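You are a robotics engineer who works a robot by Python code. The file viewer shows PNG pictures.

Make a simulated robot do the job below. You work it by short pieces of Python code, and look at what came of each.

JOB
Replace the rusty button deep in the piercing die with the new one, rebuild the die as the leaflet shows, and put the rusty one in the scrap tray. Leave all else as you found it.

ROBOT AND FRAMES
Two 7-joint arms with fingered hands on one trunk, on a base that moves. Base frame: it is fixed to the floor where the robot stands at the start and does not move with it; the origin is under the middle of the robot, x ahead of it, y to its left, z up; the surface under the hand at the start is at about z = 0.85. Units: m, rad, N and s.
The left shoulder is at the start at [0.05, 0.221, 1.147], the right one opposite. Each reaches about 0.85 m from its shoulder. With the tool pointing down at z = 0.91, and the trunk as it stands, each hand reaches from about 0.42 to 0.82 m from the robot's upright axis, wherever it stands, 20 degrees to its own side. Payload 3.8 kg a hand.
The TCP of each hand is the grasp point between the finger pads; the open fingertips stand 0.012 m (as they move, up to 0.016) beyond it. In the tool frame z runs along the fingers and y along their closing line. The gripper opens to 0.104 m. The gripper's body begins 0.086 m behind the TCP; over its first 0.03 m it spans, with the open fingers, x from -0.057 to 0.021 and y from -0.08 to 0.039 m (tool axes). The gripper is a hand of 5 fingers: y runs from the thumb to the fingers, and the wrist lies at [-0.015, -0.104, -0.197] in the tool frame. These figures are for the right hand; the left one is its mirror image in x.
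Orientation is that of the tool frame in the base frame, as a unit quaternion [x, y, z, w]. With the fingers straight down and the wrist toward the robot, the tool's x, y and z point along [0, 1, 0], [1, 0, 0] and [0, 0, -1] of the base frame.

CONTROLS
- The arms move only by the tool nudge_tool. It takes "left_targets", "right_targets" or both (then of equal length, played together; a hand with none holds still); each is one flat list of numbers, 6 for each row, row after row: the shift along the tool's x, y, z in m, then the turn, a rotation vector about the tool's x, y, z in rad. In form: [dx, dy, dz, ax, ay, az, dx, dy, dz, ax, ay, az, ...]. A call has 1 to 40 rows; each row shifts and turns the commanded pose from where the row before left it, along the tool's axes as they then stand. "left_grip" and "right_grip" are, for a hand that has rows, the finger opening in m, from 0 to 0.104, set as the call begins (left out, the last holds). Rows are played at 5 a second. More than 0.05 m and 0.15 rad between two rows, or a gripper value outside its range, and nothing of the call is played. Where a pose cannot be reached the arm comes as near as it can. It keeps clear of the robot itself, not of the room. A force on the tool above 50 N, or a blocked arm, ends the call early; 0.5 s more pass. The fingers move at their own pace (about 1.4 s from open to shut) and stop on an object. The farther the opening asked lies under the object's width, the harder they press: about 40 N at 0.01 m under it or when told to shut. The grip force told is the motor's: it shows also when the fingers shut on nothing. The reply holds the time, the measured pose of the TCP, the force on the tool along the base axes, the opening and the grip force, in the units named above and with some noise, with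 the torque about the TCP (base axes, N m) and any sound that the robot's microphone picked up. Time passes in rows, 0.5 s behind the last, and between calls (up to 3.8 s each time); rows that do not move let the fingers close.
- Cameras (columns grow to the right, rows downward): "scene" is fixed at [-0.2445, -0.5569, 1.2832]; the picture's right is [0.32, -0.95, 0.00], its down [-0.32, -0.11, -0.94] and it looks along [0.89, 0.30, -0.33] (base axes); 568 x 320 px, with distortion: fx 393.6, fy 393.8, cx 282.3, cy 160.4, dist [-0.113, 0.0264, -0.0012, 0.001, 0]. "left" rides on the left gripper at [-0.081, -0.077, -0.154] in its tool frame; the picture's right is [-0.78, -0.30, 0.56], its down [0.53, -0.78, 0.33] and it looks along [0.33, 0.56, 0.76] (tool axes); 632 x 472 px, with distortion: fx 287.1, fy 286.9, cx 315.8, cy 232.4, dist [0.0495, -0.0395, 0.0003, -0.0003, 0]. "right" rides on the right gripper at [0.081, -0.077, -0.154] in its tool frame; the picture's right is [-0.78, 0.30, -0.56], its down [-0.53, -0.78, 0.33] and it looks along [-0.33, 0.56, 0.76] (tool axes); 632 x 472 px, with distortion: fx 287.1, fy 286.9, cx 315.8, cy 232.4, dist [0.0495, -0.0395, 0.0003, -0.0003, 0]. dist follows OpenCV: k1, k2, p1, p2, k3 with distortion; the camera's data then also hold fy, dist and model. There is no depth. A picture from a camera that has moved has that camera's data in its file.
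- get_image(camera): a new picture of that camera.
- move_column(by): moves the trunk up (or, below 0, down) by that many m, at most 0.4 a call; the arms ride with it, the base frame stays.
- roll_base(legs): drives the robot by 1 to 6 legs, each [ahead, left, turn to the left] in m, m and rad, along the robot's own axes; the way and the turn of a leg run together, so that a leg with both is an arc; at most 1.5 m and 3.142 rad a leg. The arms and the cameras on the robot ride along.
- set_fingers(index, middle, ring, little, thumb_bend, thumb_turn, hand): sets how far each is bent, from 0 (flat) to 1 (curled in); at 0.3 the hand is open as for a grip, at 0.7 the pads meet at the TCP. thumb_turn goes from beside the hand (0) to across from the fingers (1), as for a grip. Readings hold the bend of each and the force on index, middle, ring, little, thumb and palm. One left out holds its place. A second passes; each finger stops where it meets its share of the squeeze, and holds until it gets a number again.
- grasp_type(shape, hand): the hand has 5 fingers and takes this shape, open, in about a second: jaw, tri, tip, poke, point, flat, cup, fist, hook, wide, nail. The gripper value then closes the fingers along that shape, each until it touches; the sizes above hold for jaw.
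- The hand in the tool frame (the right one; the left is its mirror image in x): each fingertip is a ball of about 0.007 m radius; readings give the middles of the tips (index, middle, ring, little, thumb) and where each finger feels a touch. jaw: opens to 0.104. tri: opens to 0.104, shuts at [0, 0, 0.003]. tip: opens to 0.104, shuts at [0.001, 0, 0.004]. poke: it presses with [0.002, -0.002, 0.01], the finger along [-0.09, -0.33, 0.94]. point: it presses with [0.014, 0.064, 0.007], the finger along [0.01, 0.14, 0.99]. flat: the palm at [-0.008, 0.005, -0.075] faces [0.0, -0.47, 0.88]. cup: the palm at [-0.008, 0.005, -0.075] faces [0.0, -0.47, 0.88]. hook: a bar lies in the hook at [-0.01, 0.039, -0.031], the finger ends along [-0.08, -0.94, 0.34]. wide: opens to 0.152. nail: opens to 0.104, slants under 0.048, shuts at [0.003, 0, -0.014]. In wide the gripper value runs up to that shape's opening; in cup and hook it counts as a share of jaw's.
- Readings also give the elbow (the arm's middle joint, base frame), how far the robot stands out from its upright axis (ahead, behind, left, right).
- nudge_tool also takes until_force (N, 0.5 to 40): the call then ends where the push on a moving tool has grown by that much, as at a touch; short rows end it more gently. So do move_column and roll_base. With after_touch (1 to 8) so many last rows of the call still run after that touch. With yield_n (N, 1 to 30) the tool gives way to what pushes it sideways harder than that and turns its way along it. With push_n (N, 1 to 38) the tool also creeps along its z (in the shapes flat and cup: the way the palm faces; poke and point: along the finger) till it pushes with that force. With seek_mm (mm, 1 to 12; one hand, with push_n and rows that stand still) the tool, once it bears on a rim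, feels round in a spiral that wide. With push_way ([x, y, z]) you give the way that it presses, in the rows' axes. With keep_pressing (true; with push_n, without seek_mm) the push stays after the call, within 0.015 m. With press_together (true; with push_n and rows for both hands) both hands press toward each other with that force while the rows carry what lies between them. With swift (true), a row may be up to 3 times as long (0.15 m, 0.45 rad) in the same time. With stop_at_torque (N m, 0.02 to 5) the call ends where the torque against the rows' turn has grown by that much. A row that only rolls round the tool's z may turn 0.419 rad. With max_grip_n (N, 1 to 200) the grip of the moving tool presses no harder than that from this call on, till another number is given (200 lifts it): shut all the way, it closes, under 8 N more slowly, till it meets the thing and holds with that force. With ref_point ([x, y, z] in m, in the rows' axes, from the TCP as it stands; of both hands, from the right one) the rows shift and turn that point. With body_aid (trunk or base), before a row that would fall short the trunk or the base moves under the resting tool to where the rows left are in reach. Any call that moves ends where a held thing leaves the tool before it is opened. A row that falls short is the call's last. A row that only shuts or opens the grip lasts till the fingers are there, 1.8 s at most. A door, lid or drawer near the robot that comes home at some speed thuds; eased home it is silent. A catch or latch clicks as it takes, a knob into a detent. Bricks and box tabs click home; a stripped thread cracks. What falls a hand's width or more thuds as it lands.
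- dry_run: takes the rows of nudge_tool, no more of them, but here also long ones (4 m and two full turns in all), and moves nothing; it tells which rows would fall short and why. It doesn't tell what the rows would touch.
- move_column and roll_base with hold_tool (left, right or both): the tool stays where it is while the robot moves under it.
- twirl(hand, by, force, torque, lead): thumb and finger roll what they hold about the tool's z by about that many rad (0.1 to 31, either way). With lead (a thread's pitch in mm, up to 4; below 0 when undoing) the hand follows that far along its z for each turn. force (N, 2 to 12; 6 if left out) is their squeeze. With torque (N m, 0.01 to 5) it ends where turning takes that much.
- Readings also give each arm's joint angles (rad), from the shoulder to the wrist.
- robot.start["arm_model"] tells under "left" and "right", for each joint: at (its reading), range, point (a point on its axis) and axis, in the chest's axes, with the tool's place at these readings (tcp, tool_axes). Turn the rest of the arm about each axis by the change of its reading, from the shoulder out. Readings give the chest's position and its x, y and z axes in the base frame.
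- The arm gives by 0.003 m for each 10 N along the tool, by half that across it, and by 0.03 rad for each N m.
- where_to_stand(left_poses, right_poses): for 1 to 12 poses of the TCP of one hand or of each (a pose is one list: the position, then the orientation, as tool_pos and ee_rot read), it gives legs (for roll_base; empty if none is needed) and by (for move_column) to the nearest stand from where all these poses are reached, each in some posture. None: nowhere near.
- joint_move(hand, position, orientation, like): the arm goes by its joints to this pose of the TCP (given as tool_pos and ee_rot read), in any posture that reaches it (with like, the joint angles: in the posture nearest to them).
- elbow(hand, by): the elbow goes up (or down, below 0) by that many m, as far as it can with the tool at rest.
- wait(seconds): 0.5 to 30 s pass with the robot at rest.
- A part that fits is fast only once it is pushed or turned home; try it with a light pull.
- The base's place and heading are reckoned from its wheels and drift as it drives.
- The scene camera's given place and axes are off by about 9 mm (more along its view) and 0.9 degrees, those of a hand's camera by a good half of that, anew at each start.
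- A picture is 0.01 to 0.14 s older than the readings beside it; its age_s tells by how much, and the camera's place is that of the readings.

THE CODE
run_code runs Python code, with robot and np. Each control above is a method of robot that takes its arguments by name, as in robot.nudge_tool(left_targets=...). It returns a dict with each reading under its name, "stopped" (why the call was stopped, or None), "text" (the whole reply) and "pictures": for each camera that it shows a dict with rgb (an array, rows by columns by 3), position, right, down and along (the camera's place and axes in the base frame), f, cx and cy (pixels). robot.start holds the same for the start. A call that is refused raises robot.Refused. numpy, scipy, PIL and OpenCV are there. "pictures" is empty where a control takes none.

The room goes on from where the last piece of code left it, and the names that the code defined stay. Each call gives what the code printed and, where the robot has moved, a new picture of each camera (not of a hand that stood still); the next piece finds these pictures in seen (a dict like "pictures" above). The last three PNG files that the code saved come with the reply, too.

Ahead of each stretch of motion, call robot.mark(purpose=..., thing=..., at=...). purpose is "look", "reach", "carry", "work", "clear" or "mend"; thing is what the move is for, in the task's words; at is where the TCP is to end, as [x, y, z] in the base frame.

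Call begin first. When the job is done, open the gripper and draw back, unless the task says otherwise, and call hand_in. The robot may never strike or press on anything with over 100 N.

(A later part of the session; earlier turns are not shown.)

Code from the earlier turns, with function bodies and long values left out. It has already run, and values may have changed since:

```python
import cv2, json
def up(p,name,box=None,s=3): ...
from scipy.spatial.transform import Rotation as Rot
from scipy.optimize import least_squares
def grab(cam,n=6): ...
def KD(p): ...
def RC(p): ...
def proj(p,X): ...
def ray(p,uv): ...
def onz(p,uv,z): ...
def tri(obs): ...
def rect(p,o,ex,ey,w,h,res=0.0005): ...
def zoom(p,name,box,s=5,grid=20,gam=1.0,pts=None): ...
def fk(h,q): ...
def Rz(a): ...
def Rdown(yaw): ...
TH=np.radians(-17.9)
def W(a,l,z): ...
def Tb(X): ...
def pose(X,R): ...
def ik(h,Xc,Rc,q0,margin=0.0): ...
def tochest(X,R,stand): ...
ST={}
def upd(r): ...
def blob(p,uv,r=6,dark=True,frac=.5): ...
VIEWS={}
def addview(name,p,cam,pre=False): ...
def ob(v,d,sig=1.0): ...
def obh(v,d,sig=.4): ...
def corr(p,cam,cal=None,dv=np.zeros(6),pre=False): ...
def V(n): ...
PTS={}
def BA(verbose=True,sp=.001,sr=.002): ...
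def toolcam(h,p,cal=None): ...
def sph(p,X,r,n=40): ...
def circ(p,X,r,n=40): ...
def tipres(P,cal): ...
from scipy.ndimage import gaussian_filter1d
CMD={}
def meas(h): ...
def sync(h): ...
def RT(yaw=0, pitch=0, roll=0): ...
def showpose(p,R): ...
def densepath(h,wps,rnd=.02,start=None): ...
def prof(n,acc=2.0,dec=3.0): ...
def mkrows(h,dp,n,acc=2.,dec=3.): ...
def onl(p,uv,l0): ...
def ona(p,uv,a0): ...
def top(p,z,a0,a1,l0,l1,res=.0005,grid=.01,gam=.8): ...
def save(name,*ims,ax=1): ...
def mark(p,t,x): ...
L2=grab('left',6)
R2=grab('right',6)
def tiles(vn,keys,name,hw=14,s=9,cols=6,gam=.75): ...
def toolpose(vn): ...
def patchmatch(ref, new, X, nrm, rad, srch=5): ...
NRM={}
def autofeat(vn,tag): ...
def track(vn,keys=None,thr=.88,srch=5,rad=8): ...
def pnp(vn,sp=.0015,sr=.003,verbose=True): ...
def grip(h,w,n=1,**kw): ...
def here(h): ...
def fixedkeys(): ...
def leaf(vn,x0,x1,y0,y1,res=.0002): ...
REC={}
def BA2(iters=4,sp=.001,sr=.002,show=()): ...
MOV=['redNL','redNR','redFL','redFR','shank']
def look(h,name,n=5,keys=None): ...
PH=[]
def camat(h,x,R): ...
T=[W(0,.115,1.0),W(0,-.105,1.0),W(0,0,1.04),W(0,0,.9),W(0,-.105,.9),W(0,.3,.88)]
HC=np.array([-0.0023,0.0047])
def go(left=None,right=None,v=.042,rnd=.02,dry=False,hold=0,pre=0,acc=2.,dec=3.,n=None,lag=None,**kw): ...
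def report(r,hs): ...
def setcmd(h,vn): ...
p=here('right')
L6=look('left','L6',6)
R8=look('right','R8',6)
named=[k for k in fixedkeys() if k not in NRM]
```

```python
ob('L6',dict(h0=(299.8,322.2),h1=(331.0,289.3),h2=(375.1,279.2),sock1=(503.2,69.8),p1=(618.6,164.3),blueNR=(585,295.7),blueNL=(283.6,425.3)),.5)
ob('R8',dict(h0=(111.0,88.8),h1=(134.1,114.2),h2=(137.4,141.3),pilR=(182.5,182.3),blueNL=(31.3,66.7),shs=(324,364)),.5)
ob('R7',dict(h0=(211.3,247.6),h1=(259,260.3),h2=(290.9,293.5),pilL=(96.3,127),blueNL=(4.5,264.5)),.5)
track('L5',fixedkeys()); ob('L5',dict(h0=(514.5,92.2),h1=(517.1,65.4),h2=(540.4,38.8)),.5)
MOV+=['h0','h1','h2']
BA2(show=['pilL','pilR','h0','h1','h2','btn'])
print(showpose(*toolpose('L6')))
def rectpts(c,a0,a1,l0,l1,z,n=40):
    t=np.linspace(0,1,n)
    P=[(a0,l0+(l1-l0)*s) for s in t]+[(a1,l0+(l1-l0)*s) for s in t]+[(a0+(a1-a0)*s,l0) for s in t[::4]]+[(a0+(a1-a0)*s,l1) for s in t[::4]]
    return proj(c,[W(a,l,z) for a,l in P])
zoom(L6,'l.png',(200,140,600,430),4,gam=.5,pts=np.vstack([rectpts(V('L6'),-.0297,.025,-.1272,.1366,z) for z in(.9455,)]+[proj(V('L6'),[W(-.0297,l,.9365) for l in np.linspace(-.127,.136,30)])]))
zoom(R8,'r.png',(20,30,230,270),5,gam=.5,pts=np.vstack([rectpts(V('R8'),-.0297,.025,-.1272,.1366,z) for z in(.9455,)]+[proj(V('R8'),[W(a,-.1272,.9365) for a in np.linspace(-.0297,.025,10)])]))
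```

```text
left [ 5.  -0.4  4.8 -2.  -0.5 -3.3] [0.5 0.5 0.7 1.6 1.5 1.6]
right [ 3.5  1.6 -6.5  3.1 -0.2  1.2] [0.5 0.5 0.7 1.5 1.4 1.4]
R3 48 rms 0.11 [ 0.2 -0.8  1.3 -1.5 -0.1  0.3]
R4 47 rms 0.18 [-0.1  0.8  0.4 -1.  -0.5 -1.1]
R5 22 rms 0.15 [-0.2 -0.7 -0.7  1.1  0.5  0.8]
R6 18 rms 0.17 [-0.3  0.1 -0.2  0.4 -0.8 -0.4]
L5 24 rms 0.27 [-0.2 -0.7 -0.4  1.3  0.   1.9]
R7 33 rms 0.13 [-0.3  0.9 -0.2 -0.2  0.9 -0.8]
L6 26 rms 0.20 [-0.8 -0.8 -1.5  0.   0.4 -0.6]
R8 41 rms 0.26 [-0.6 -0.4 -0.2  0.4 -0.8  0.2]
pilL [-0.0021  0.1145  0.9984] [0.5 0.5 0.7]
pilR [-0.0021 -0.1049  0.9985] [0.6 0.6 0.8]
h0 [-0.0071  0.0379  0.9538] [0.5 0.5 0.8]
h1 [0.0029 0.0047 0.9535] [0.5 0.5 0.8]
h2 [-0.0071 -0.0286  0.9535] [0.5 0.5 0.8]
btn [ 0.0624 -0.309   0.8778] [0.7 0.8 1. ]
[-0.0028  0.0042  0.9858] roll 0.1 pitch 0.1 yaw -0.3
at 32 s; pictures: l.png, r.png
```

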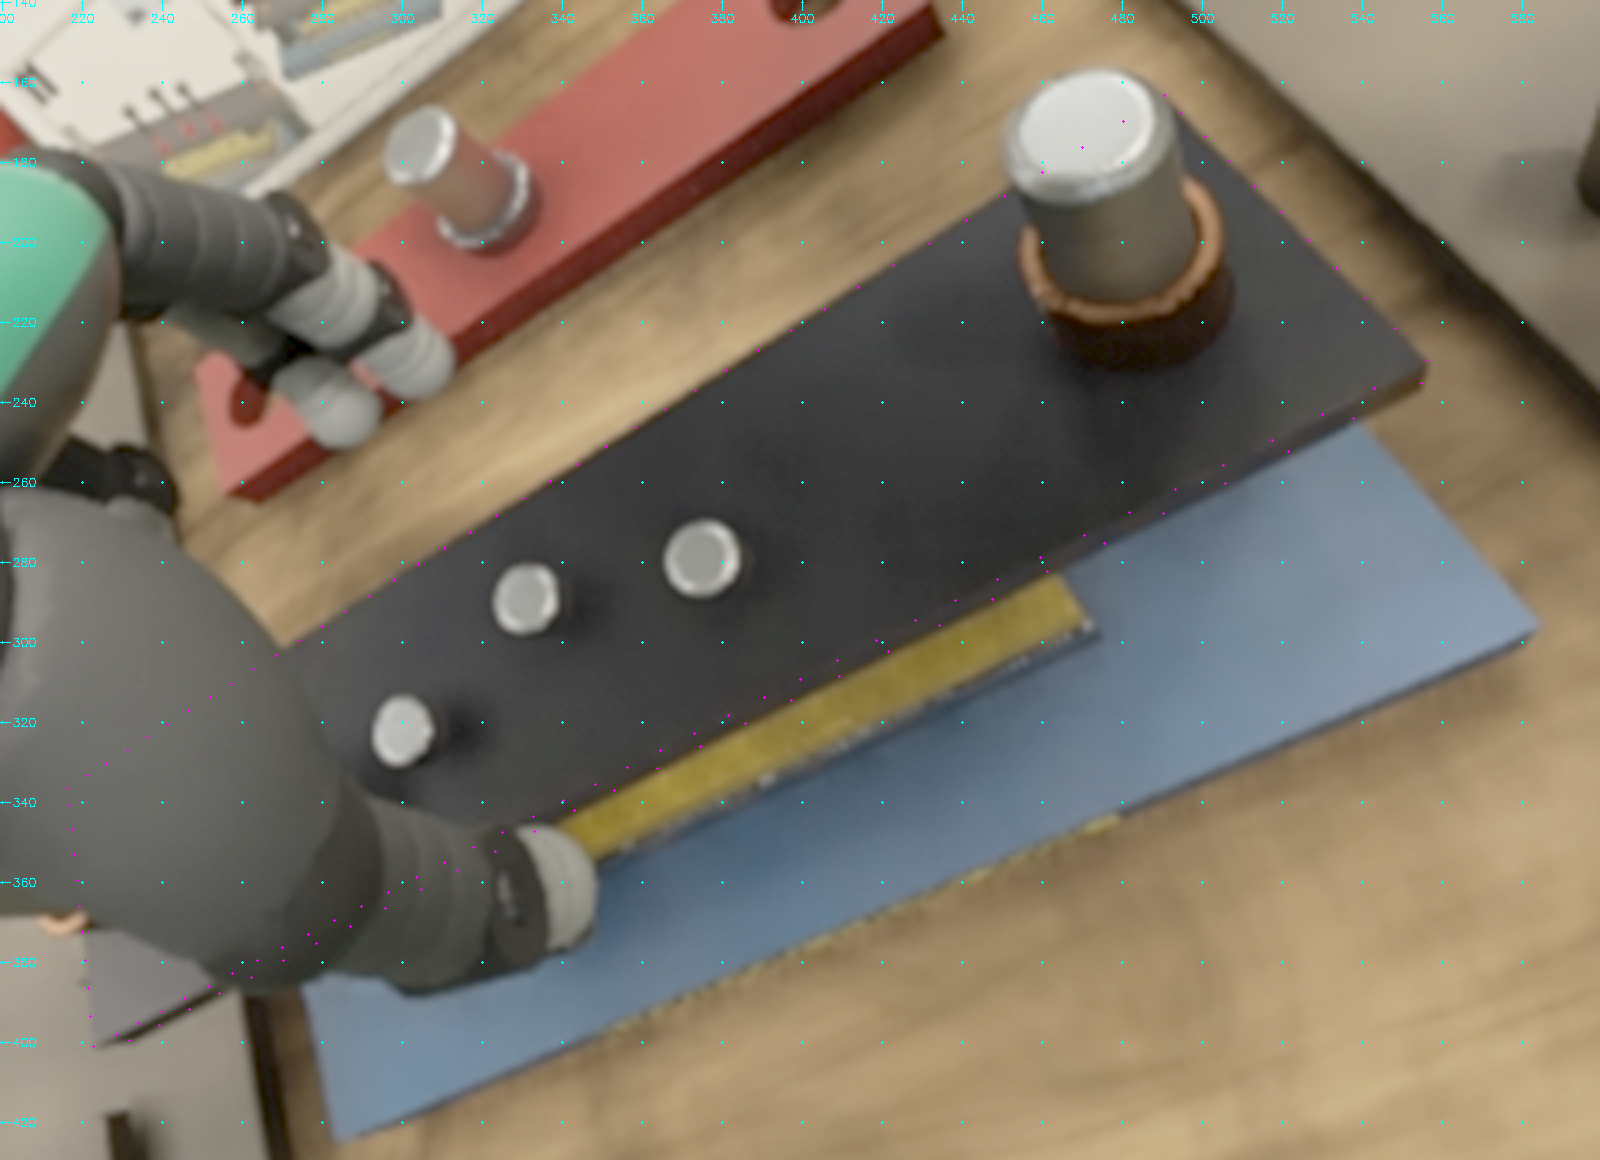

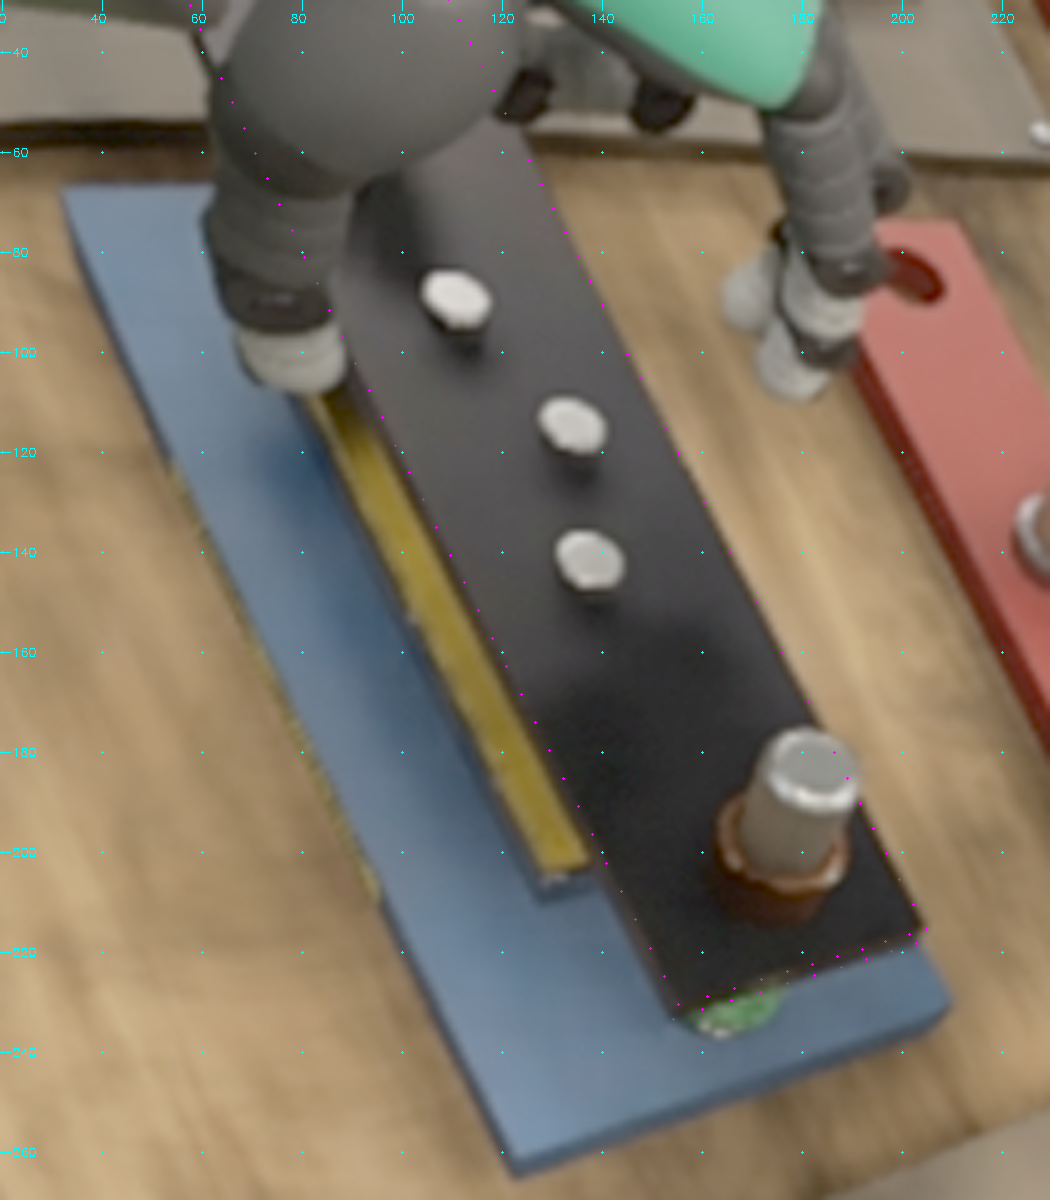

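```python
setcmd('left','L6'); HC=np.array([-0.0022,0.0048])
mark('reach','punch holder',(HC[0],HC[1],.9445))
r=go(left=[((HC[0],HC[1],.9445),RT(0))],v=.016,hold=1,left_grip=0.068)
L7=look('left','L7',4); print(ST['left_fingertips'])
```

```text
t 33.0 stopped: None
  left [-0.0039  0.0064  0.944 ] roll 0.1 pitch 0.2 yaw 0.1 | meas-cmd mm [-1.7  1.6 -0.5] elbow [-0.25  0.31  1.09]
     F [-0.5 -0.3  0. ] T [-0.01 -0.01 -0.04] w 0.0695 g 0.1 ff [0.1, 0.1, 0.0, 0.1, 0.1, 0.0]
L7 n 17 rms 0.14 dv [-0.7 -1.3 -0.3 -2.  -1.2 -0.3] tool [-0.0018  0.0056  0.9449] roll 0.1 pitch 0.1 yaw 0.2
[[-0.0082, 0.0413, 0.0045], [0.0086, 0.0413, 0.0042], [0.024, -0.007, -0.0546], [0.0365, -0.0081, -0.0622], [-0.0001, -0.0419, 0.0032]]
at 33 s; pictures: scene, left
```

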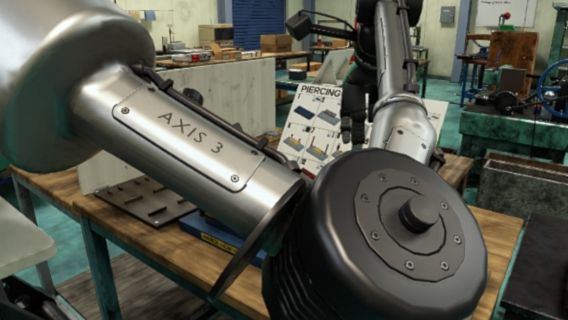

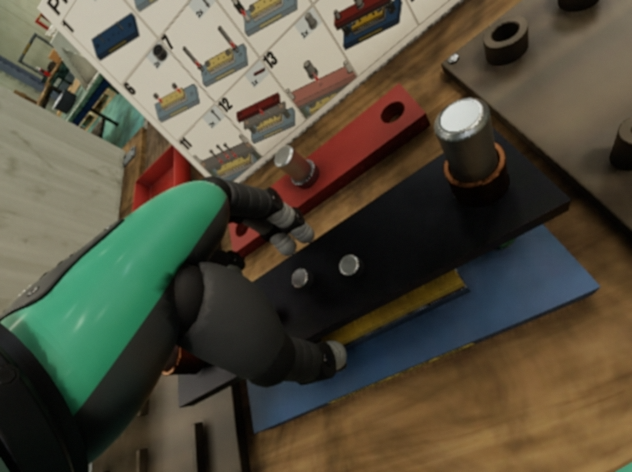

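```python
mark('work','punch holder',(HC[0],HC[1],.96))
r=grip('left',0.0,n=3,max_grip_n=22)
L8=look('left','L8',4)
REC['holder_pick']=dict(vis=toolpose('L8'),meas=meas('left'),cmd=CMD['left'])
p=here('left')
r=go(left=[((p[0],p[1],p[2]+.015),None)],v=.004,until_force=14,hold=2)
print(ST['left_fingertips'])
```

```text
t 34.9 stopped: None
   left_mean force : [0.68 0.38 0.16]
   left_touch : [[-0.0089, 0.0258, 0.0043], [0.0081, 0.0264, 0.0046], None, None, [-0.0006, -0.0296, 0.0035]]
  left [-0.0035  0.0065  0.9437] roll 0.2 pitch 0.1 yaw 0.1 | meas-cmd mm [-1.3  1.7 -0.8] elbow [-0.25  0.31  1.09]
     F [ 1.1  1.3 -0.8] T [-0.02  0.02  0.06] w 0.0459 g 22.4 ff [11.1, 11.6, 0.1, 0.0, 21.9, 0.0]
     tips [[-0.0094, 0.0311, 0.0039], [0.0075, 0.0316, 0.0045], [0.0245, -0.0071, -0.0632], [0.0353, -0.0063, -0.068], [-0.0012, -0.034, 0.0031]]
L8 n 17 rms 0.16 dv [-1.  -1.7 -2.2 -1.3 -0.9  1.6] tool [-0.0013  0.0057  0.9445] roll 0.1 pitch 0.0 yaw 0.3
t 37.4 stopped: None
   left_mean force : [ -0.48   0.54 -13.18]
   left_touch : [[-0.009, 0.0262, 0.0036], [0.0096, 0.0265, 0.0043], None, None, [-0.001, -0.03, 0.0034]]
  left [-0.003   0.0053  0.9577] roll 0.1 pitch 0.1 yaw 0.1 | meas-cmd mm [-0.8  0.5 -1.8] elbow [-0.25  0.31  1.1 ]
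     F [ -0.3   0.3 -13.6] T [ 0.04 -0.05 -0.02] w 0.0445 g 21.9 ff [10.5, 10.1, 0.1, 0.0, 21.2, 0.1]
[[-0.0094, 0.0311, 0.0039], [0.0093, 0.0317, 0.004], [0.0246, -0.0045, -0.0659], [0.0374, -0.0048, -0.0714], [-0.0012, -0.034, 0.0031]]
at 37 s; pictures: scene, left
```

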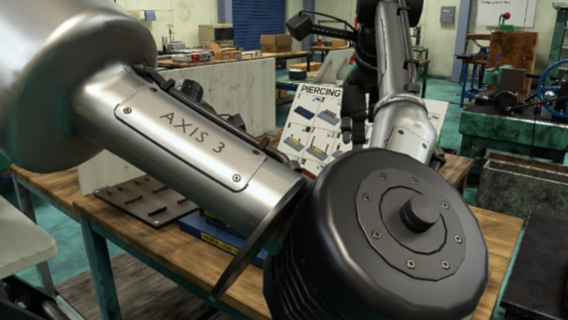

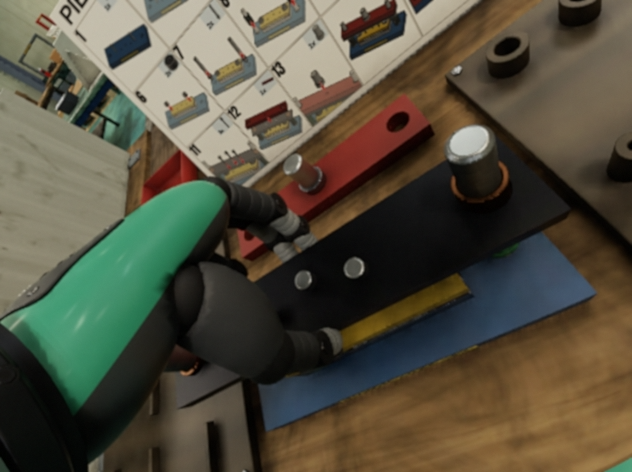

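```python
L9=look('left','L9',6); R9=look('right','R9',6)
for n in('L7','L8','L9'):
    c=V(n); p=VIEWS[n]['p']; print(n,blob(p,(349,265) if n=='L7' else (352,266) if n=='L8' else (354.5,268),12,False),blob(p,(300,278) if n=='L7' else (302,279) if n=='L8' else (303.5,280),11,False))
dz=toolpose('L9')[0][2]-toolpose('L8')[0][2]; print(dz)
def holderpts(c,dz): return np.vstack([rectpts(c,-.0297,.025,-.1272,.1366,.946+dz),proj(c,[W(-.0297,l,.936+dz) for l in np.linspace(-.127,.136,30)])]+[circ(c,PTS[k]+[0,0,dz],.0062,14) for k in('h0','h1','h2')])
zoom(L9,'l.png',(160,110,600,430),4,gam=.5,pts=holderpts(V('L9'),dz))
zoom(R9,'r.png',(20,20,230,270),5,gam=.5,pts=holderpts(V('R9'),dz))
zoom(L8,'l0.png',(160,110,600,430),3,gam=.5,pts=holderpts(V('L8'),0))
```

```text
L9 n 18 rms 0.14 dv [-0.4 -1.5  0.1  0.8 -0.7 -0.6] tool [-0.0009  0.0055  0.9595] roll 0.1 pitch 0.1 yaw 0.2
R9 n 37 rms 0.27 dv [ 0.4  0.4 -0.4 -1.5 -0.2  1.1] tool [ 0.0007 -0.2408  1.1091] roll -0.1 pitch -0.0 yaw 34.9
L7 [348.6588 264.593 ] [299.1906 277.2891]
L8 [349.1948 265.2558] [299.0337 277.8618]
L9 [354.0723 267.2543] [302.815 279.234]
0.014995710983744082
at 38 s; pictures: l.png, r.png, l0.png
```

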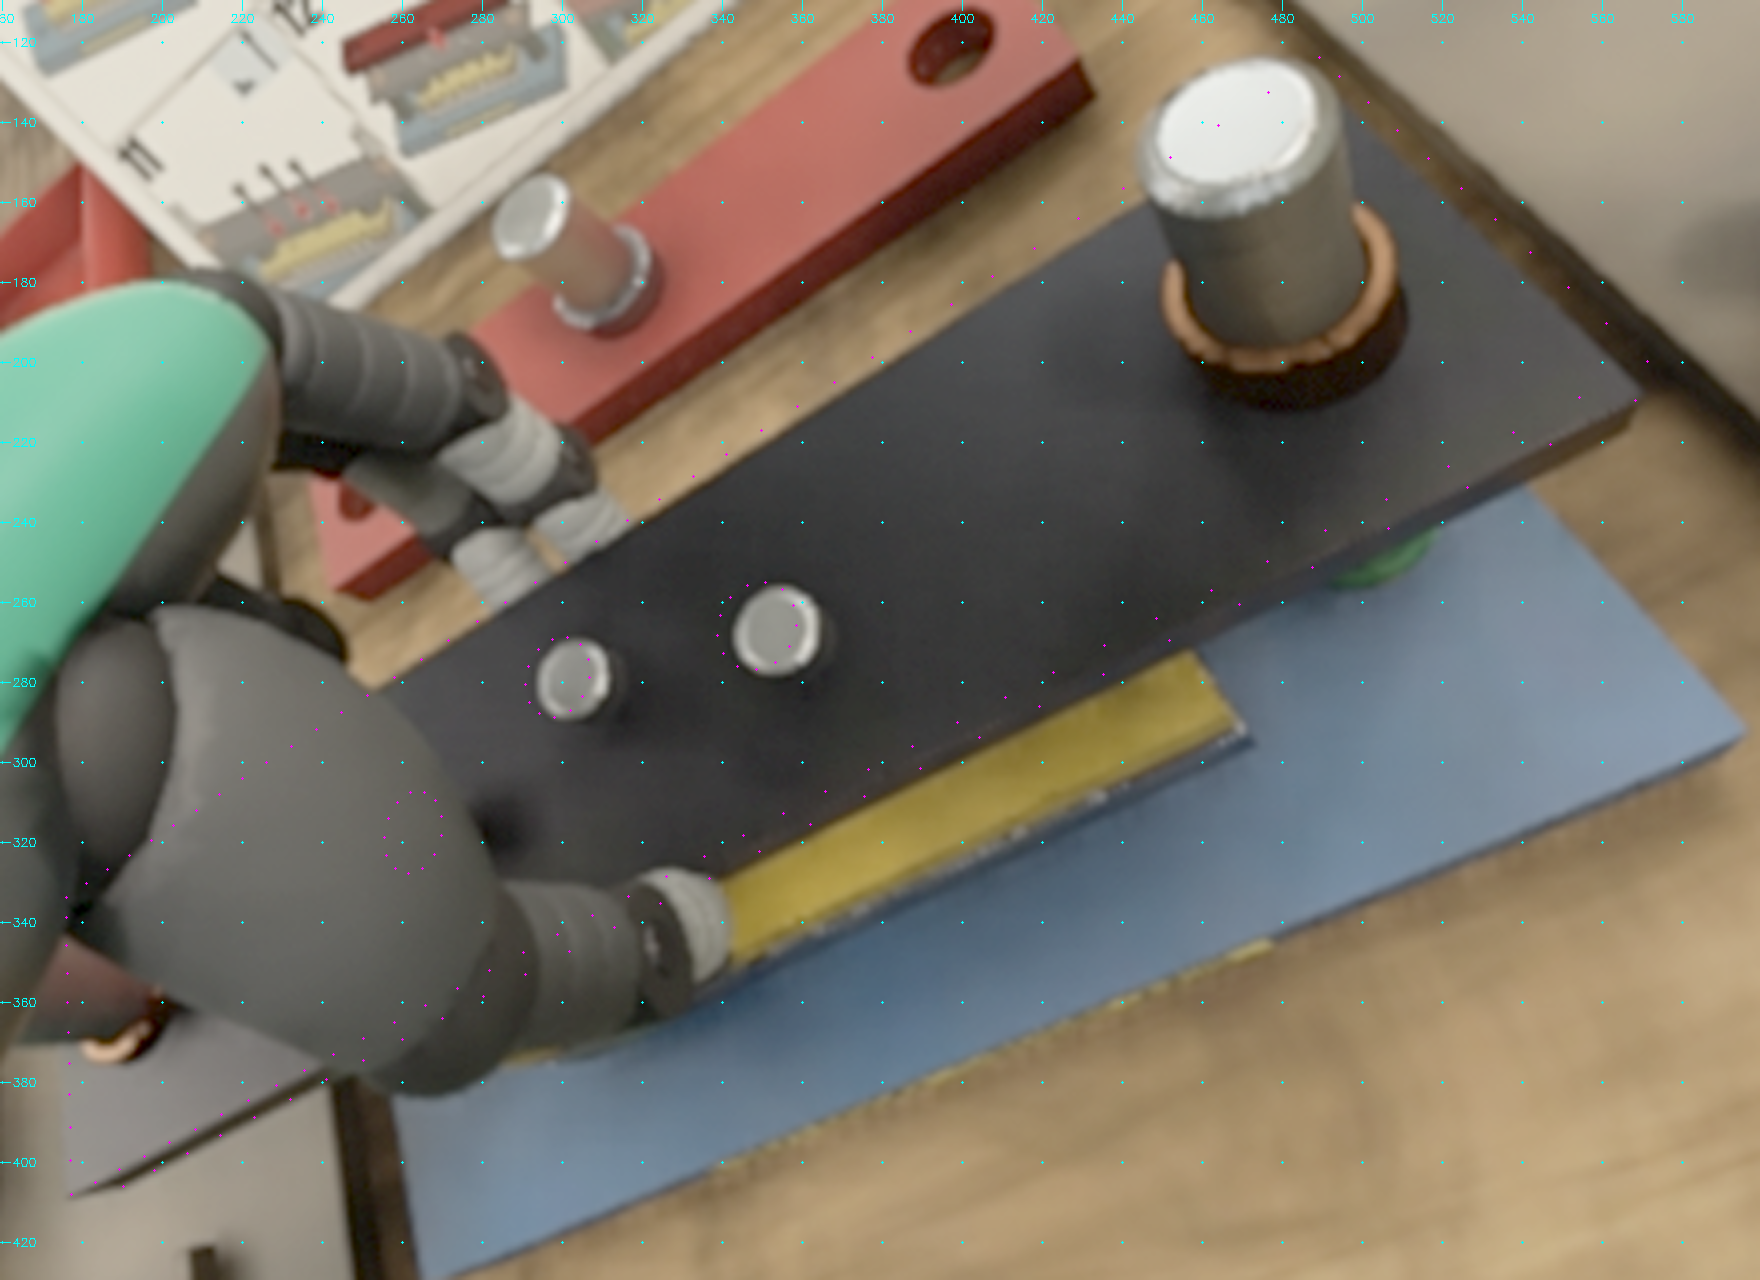

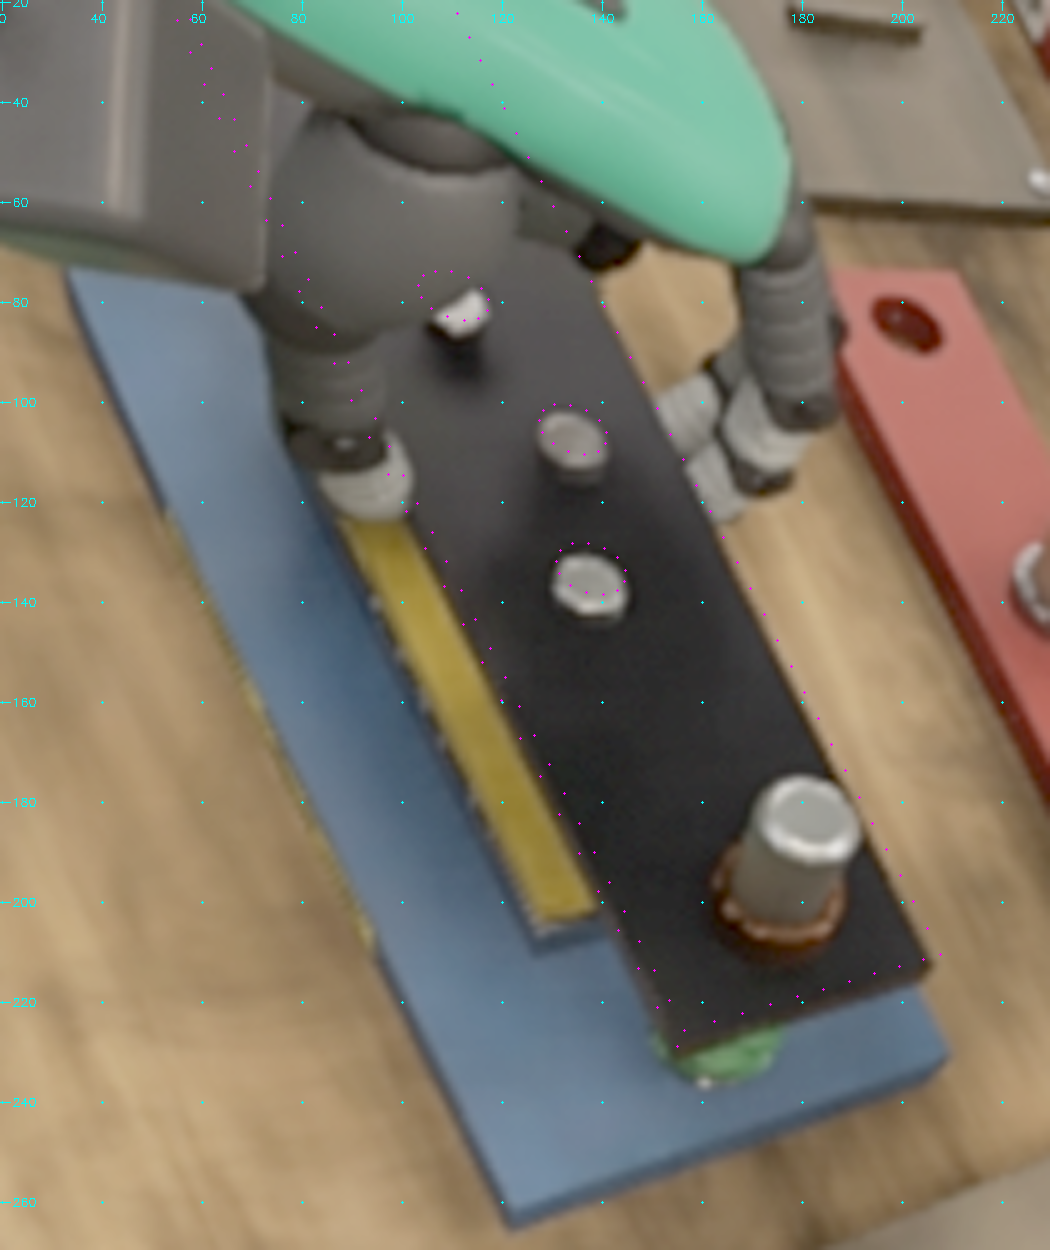

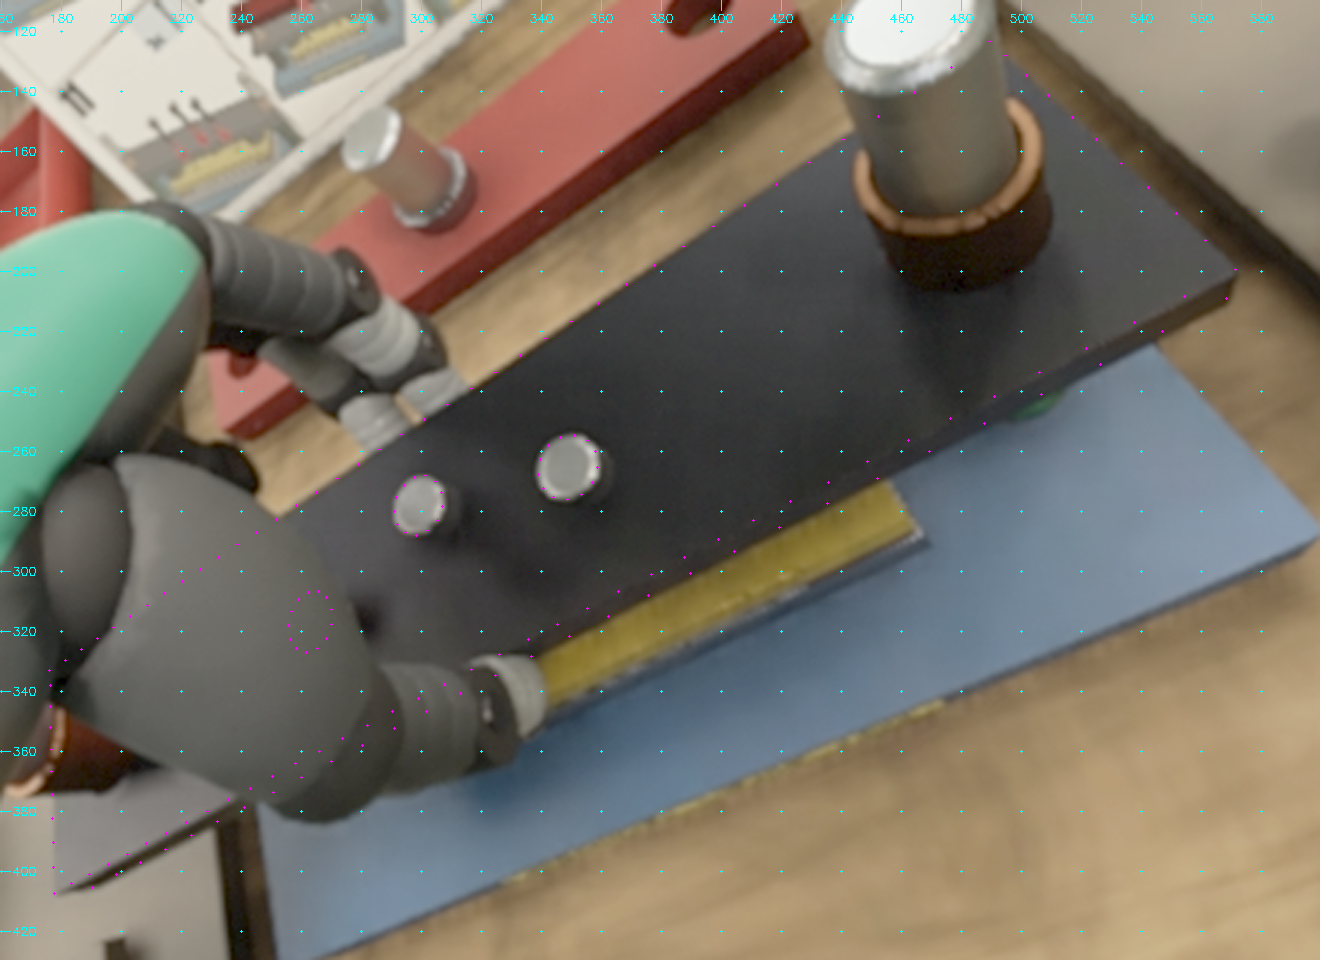

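```python
a=seen['left']; a=dict(a); a['f32']=a['rgb'].astype(np.float32)
print('after move',blob(a,(354,267),12,False),blob(a,(302.8,279.2),11,False))
for p in L9['all']:
    q=dict(p); q['f32']=p['rgb'].astype(np.float32); print(blob(q,(354,267),12,False),blob(q,(302.8,279.2),11,False))
def shiftof(A,B,uv,rad=8,s=6):
    T=A['rgb'][uv[1]-rad:uv[1]+rad+1,uv[0]-rad:uv[0]+rad+1].astype(np.float32); I=B['rgb'][uv[1]-rad-s:uv[1]+rad+s+1,uv[0]-rad-s:uv[0]+rad+s+1].astype(np.float32)
    sc=cv2.resize(cv2.matchTemplate(I,T,cv2.TM_CCOEFF_NORMED),None,fx=10,fy=10,interpolation=cv2.INTER_CUBIC); y,x=np.unravel_index(sc.argmax(),sc.shape); return np.round([(x+.5)/10-.5-s,(y+.5)/10-.5-s,sc.max()],2)
for nm,uv in dict(thumbscrew=(322,347),idxj=(276,203),idxdist=(298,226),green=(222,200),thumbbase=(195,270),middist=(275,247)).items(): print(nm,shiftof(L8,L9,uv))
f=lambda p:cv2.resize((255*(p['rgb'][190:380,250:380]/255.)**.5).astype(np.uint8),None,fx=6,fy=6,interpolation=cv2.INTER_CUBIC)
save('a.png',f(L8),f(L9))
```

```text
after move [353.8258 267.4102] [302.5646 279.3311]
[354.0386 267.2422] [302.7859 279.243 ]
[354.0359 267.246 ] [302.7947 279.2487]
[354.0349 267.2469] [302.8001 279.253 ]
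[354.0373 267.2454] [302.7895 279.2475]
[354.0384 267.2479] [302.7951 279.247 ]
[354.0392 267.2475] [302.7974 279.2499]
thumbscrew [ 0.35 -1.05  0.97]
idxj [-0.35 -0.35  0.97]
idxdist [0.35 0.45 1.  ]
green [-0.05  0.15  1.  ]
thumbbase [0.15 0.25 0.99]
middist [0.35 0.65 0.94]
at 38 s; pictures: a.png
```

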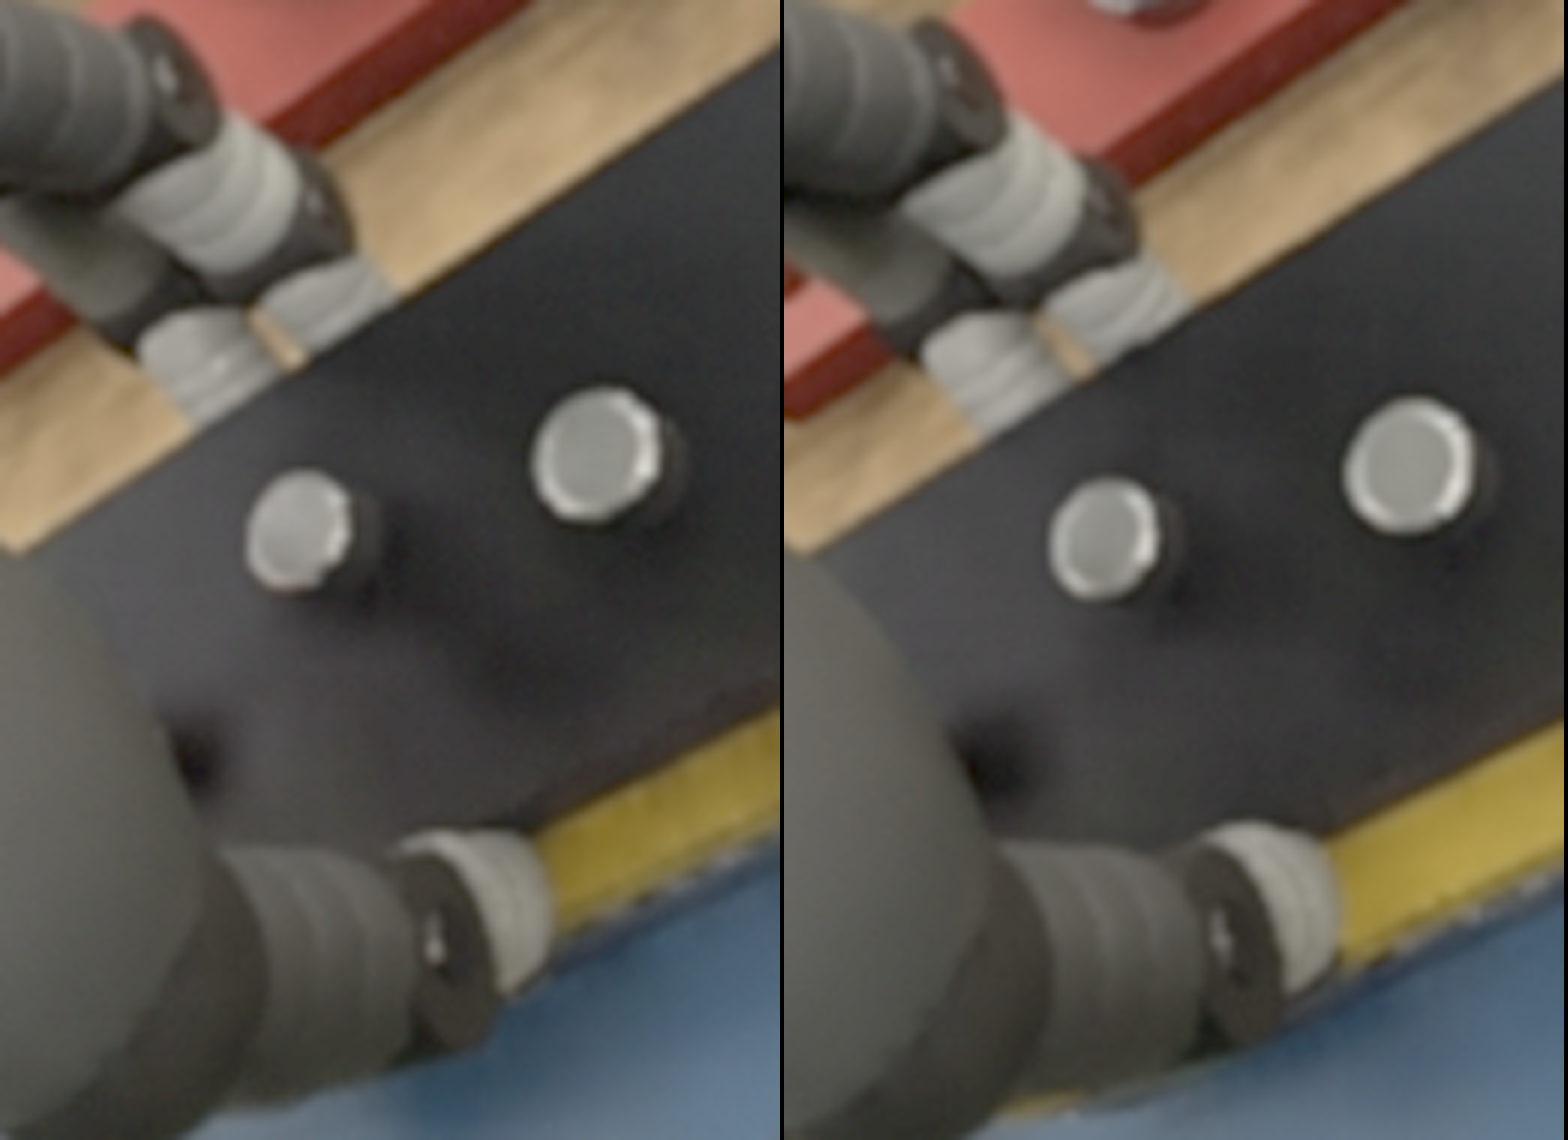

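```python
from scipy.ndimage import map_coordinates
def edgefind(c,X,Xd,srch=5,gam=.6):
    u=proj(c,X); t=proj(c,X+Xd*1e-4)-u; t/=np.linalg.norm(t,axis=1)[:,None]+1e-12; n=np.c_[-t[:,1],t[:,0]]
    if 'g' not in c: c['g']=cv2.GaussianBlur(c.get('f32',c['rgb'].astype(np.float32)).astype(np.float32),(0,0),.6)
    s=np.arange(-srch,srch+.01,.1); pr=0
    for o in(-1.5,0,1.5):
        q=u[:,None,:]+s[None,:,None]*n[:,None,:]+o*t[:,None,:]
        pr=pr+np.stack([map_coordinates(c['g'][...,k],[q[...,1],q[...,0]],order=1,mode='nearest') for k in range(3)],-1)/3
    g=np.linalg.norm(pr[:,10:]-pr[:,:-10],axis=2); g=gaussian_filter1d(g,3,axis=1); j=g.argmax(1); H,Wd=c['rgb'].shape[:2]
    ok=(j>0)&(j<g.shape[1]-1)&(u[:,0]>4)&(u[:,0]<Wd-4)&(u[:,1]>4)&(u[:,1]<H-4)&(g.max(1)>3)
    return u+s[j+5][:,None]*n,n,ok
def seg(p,q,n): 
    p=np.array(p,float);q=np.array(q,float); t=np.linspace(0,1,n)[:,None]; return p+(q-p)*t,np.tile((q-p)/np.linalg.norm(q-p),(n,1))
def ring(cn,r,n=24,t0=0,t1=360):
    t=np.radians(np.linspace(t0,t1,n,endpoint=(t1-t0)<360)); return np.array(cn)+r*np.c_[np.cos(t),np.sin(t),0*t],np.c_[-np.sin(t),np.cos(t),0*t]
def xf(x,X,D=None):
    R=Rz(TH)@Rot.from_rotvec(x[3:6]).as_matrix(); return W(*x[:3])+X@R.T if D is None else X@R.T
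def fitedges(x0,views,model,sig,iters=(6,3,2),verbose=True):
    # x: a,l,z,rotvec(table frame), extra params; model(x,viewname)->list of (pts,dirs) in part frame
    x=np.array(x0,float); x0=x.copy(); sig=np.array(sig,float)
    for sr in iters:
        M=[]
        for vn,c in views.items():
            E=model(x,vn); X=np.vstack([e[0] for e in E]); D=np.vstack([e[1] for e in E]); M.append(edgefind(c,xf(x,X),xf(x,D,1),sr))
        def f(x):
            o=[]
            for (vn,c),(u,n,ok) in zip(views.items(),M):
                X=np.vstack([e[0] for e in model(x,vn)]); o.append((((proj(c,xf(x,X))-u)*n).sum(1))[ok]/.4)
            return np.r_[np.concatenate(o),(x-x0)/sig]
        s=least_squares(f,x,x_scale=.001,loss='cauchy'); x=s.x
    r=s.fun[:-len(x)]*.4; sd=np.sqrt(np.diag(np.linalg.inv(s.jac.T@s.jac)))
    if verbose: print('fit pos',x[:3],'rot deg',np.round(np.degrees(x[3:6]),2),'extra',x[6:],'| n',len(r),'med',round(float(np.median(np.abs(r))),2),'out',int((np.abs(r)>1).sum()),'sd',np.round(sd*1000,1))
    return x
def drawfit(c,x,E): return proj(c,xf(x,np.vstack([e[0] for e in E])))
def hmodel(x,vn):
    w,L,t=x[6:9]
    if vn[0]=='L': return [seg((w,-.085,0),(w,-.025,0),16),seg((-.01,-L,0),(-w+.003,-L,0),8),seg((-w,-.125,-t),(-w,-.02,-t),20),seg((-w,.085,-t),(-w,.125,-t),6),seg((-w+.002,L,0),(-w+.02,L,0),4)]
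    return [seg((w,-.085,0),(w,-.03,0),10),seg((w,.02,0),(w,.05,0),5),seg((-w,-.125,-t),(-w,-.03,-t),14),seg((.012,-L,-t),(w-.003,-L,-t),5)]
def hmodel0(x,vn):
    w,L,t=x[6:9]
    if vn[0]=='L': return hmodel(x,vn)
    if vn=='R7': return [seg((w,-.03,0),(w,.09,0),16),seg((-w,-.02,-t),(-w,.125,-t),20)]
    return hmodel(x,vn)
x=fitedges([HC[0],HC[1],.946,0,0,0,.0273,.132,.01],{n:V(n) for n in('L6','L7','R8','R7')},hmodel0,[.003,.003,.002,.001,.001,.02,.002,.002,.003]); HX=x.copy()
sg=[.003,.003,.005,.05,.05,.02,1e-6,1e-6,1e-6]
x8=fitedges(x,{'L8':V('L8')},hmodel,sg)
x9=fitedges(x+np.r_[0,0,.012,np.zeros(6)],{n:V(n) for n in('L9','R9')},hmodel,sg)
print(showpose(*toolpose('L8')),showpose(*toolpose('L9')))
```

```text
fit pos [-0.0025  0.0041  0.9468] rot deg [-0.02  0.   -0.02] extra [0.0276 0.1312 0.0124] | n 168 med 0.1 out 0 sd [0.1 0.3 0.5 1.1 1.  0.5 0.2 0.4 1.1]
fit pos [-0.0027  0.0045  0.9471] rot deg [-0.47  1.1  -0.15] extra [0.0276 0.1312 0.0124] | n 54 med 0.1 out 0 sd [ 0.1  0.4  0.3  6.6 16.4  2.3  0.   0.   0. ]
fit pos [-0.0024  0.0037  0.9584] rot deg [ 1.75 -2.15 -0.11] extra [0.0276 0.1312 0.0124] | n 81 med 0.1 out 0 sd [ 0.2  0.2  0.8  9.1 15.3  2.7  0.   0.   0. ]
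[-0.0013  0.0057  0.9445] roll 0.1 pitch 0.0 yaw 0.3 [-0.0009  0.0055  0.9595] roll 0.1 pitch 0.1 yaw 0.2
at 38 s; pictures: none, as the robot has not moved
```

```python
mark('mend','punch holder',(HC[0],HC[1],.942))
p=here('left')
r=go(left=[((p[0],p[1],p[2]-.016),None)],v=.004,until_force=13,acc=1,dec=1,hold=0)
L10=look('left','L10',4); x=fitedges(HX,{'L10':V('L10')},hmodel,sg)
```

```text
t 39.0 stopped: None
   left_touch : [[-0.0088, 0.0262, 0.0043], [0.009, 0.0257, 0.0035], None, None, [-0.0012, -0.0296, 0.0027]]
  left [-0.0022  0.0061  0.9458] roll 0.1 pitch -0.1 yaw 0.1 | meas-cmd mm [0.  1.3 2.3] elbow [-0.25  0.31  1.09]
     F [-0.8  2.2 -4.7] T [0.   0.12 0.  ] w 0.0441 g 21.5 ff [11.3, 10.5, 0.1, 0.1, 21.6, 0.1]
L10 n 17 rms 0.15 dv [ 0.5 -1.  -0.2 -0.  -0.3 -0.3] tool [-0.0015  0.0051  0.9468] roll 0.0 pitch 0.0 yaw 0.2
fit pos [-0.0029  0.0036  0.9472] rot deg [-0.26 -0.08  0.01] extra [0.0276 0.1312 0.0124] | n 52 med 0.1 out 0 sd [ 0.1  0.5  0.3  7.2 19.9  2.3  0.   0.   0. ]
at 39 s; pictures: scene, left
```

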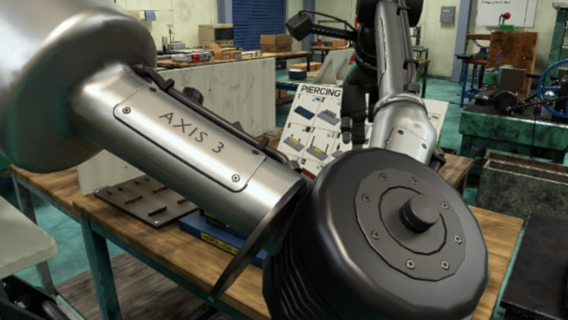

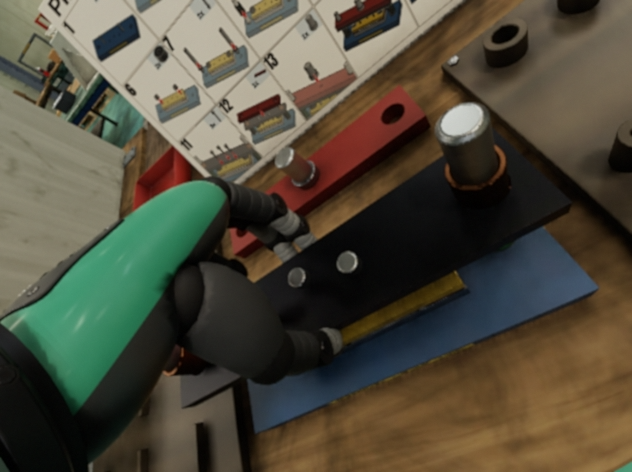

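```python
R10=look('right','R10',6)
def heads(vl,vr,gl,gr):
    for i,(a,b) in enumerate(zip(gl,gr)):
        a=blob(VIEWS[vl]['p'],a,12,False); b=blob(VIEWS[vr]['p'],b,9,False); X,e=tri([(V(vl),a),(V(vr),b)]); print(vl,i,Tb(X),e,a,b)
zoom(R10,'r.png',(60,50,200,210),7,gam=.5,pts=np.vstack([circ(V('R10'),PTS[k],.0062,14) for k in('h0','h1','h2')]))
zoom(L10,'l.png',(240,220,400,360),7,gam=.5,pts=np.vstack([circ(V('L10'),PTS[k],.0062,14) for k in('h0','h1','h2')]))
heads('L9','R9',[(302.8,279.2),(354,267.2)],[(134,107.5),(137.5,136)])
heads('L10','R10',[(296.5,277),(346.5,262)],[(134,111),(137.5,138.5)])
```

```text
R10 n 37 rms 0.26 dv [ 0.8  1.2 -0.1 -1.1 -0.2 -0.1] tool [-0.     -0.2407  1.1093] roll -0.1 pitch 0.0 yaw 34.9
L9 0 [0.0023 0.0034 0.9666] [array([-0.3, -0.1]), array([-0.1,  0.2])] [302.7843 279.253 ] [134.0449 107.3708]
L9 1 [-0.0075 -0.0298  0.9642] [array([0., 0.]), array([ 0., -0.])] [354.0417 267.2514] [137.5213 136.6756]
L10 0 [0.0022 0.0035 0.9594] [array([-0., -0.]), array([-0.,  0.])] [296.1756 276.8454] [133.8771 111.9453]
L10 1 [-0.0085 -0.0314  0.9624] [array([0.1, 0. ]), array([ 0., -0.])] [347.0062 261.6925] [137.6799 139.3186]
at 39 s; pictures: r.png, l.png
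```

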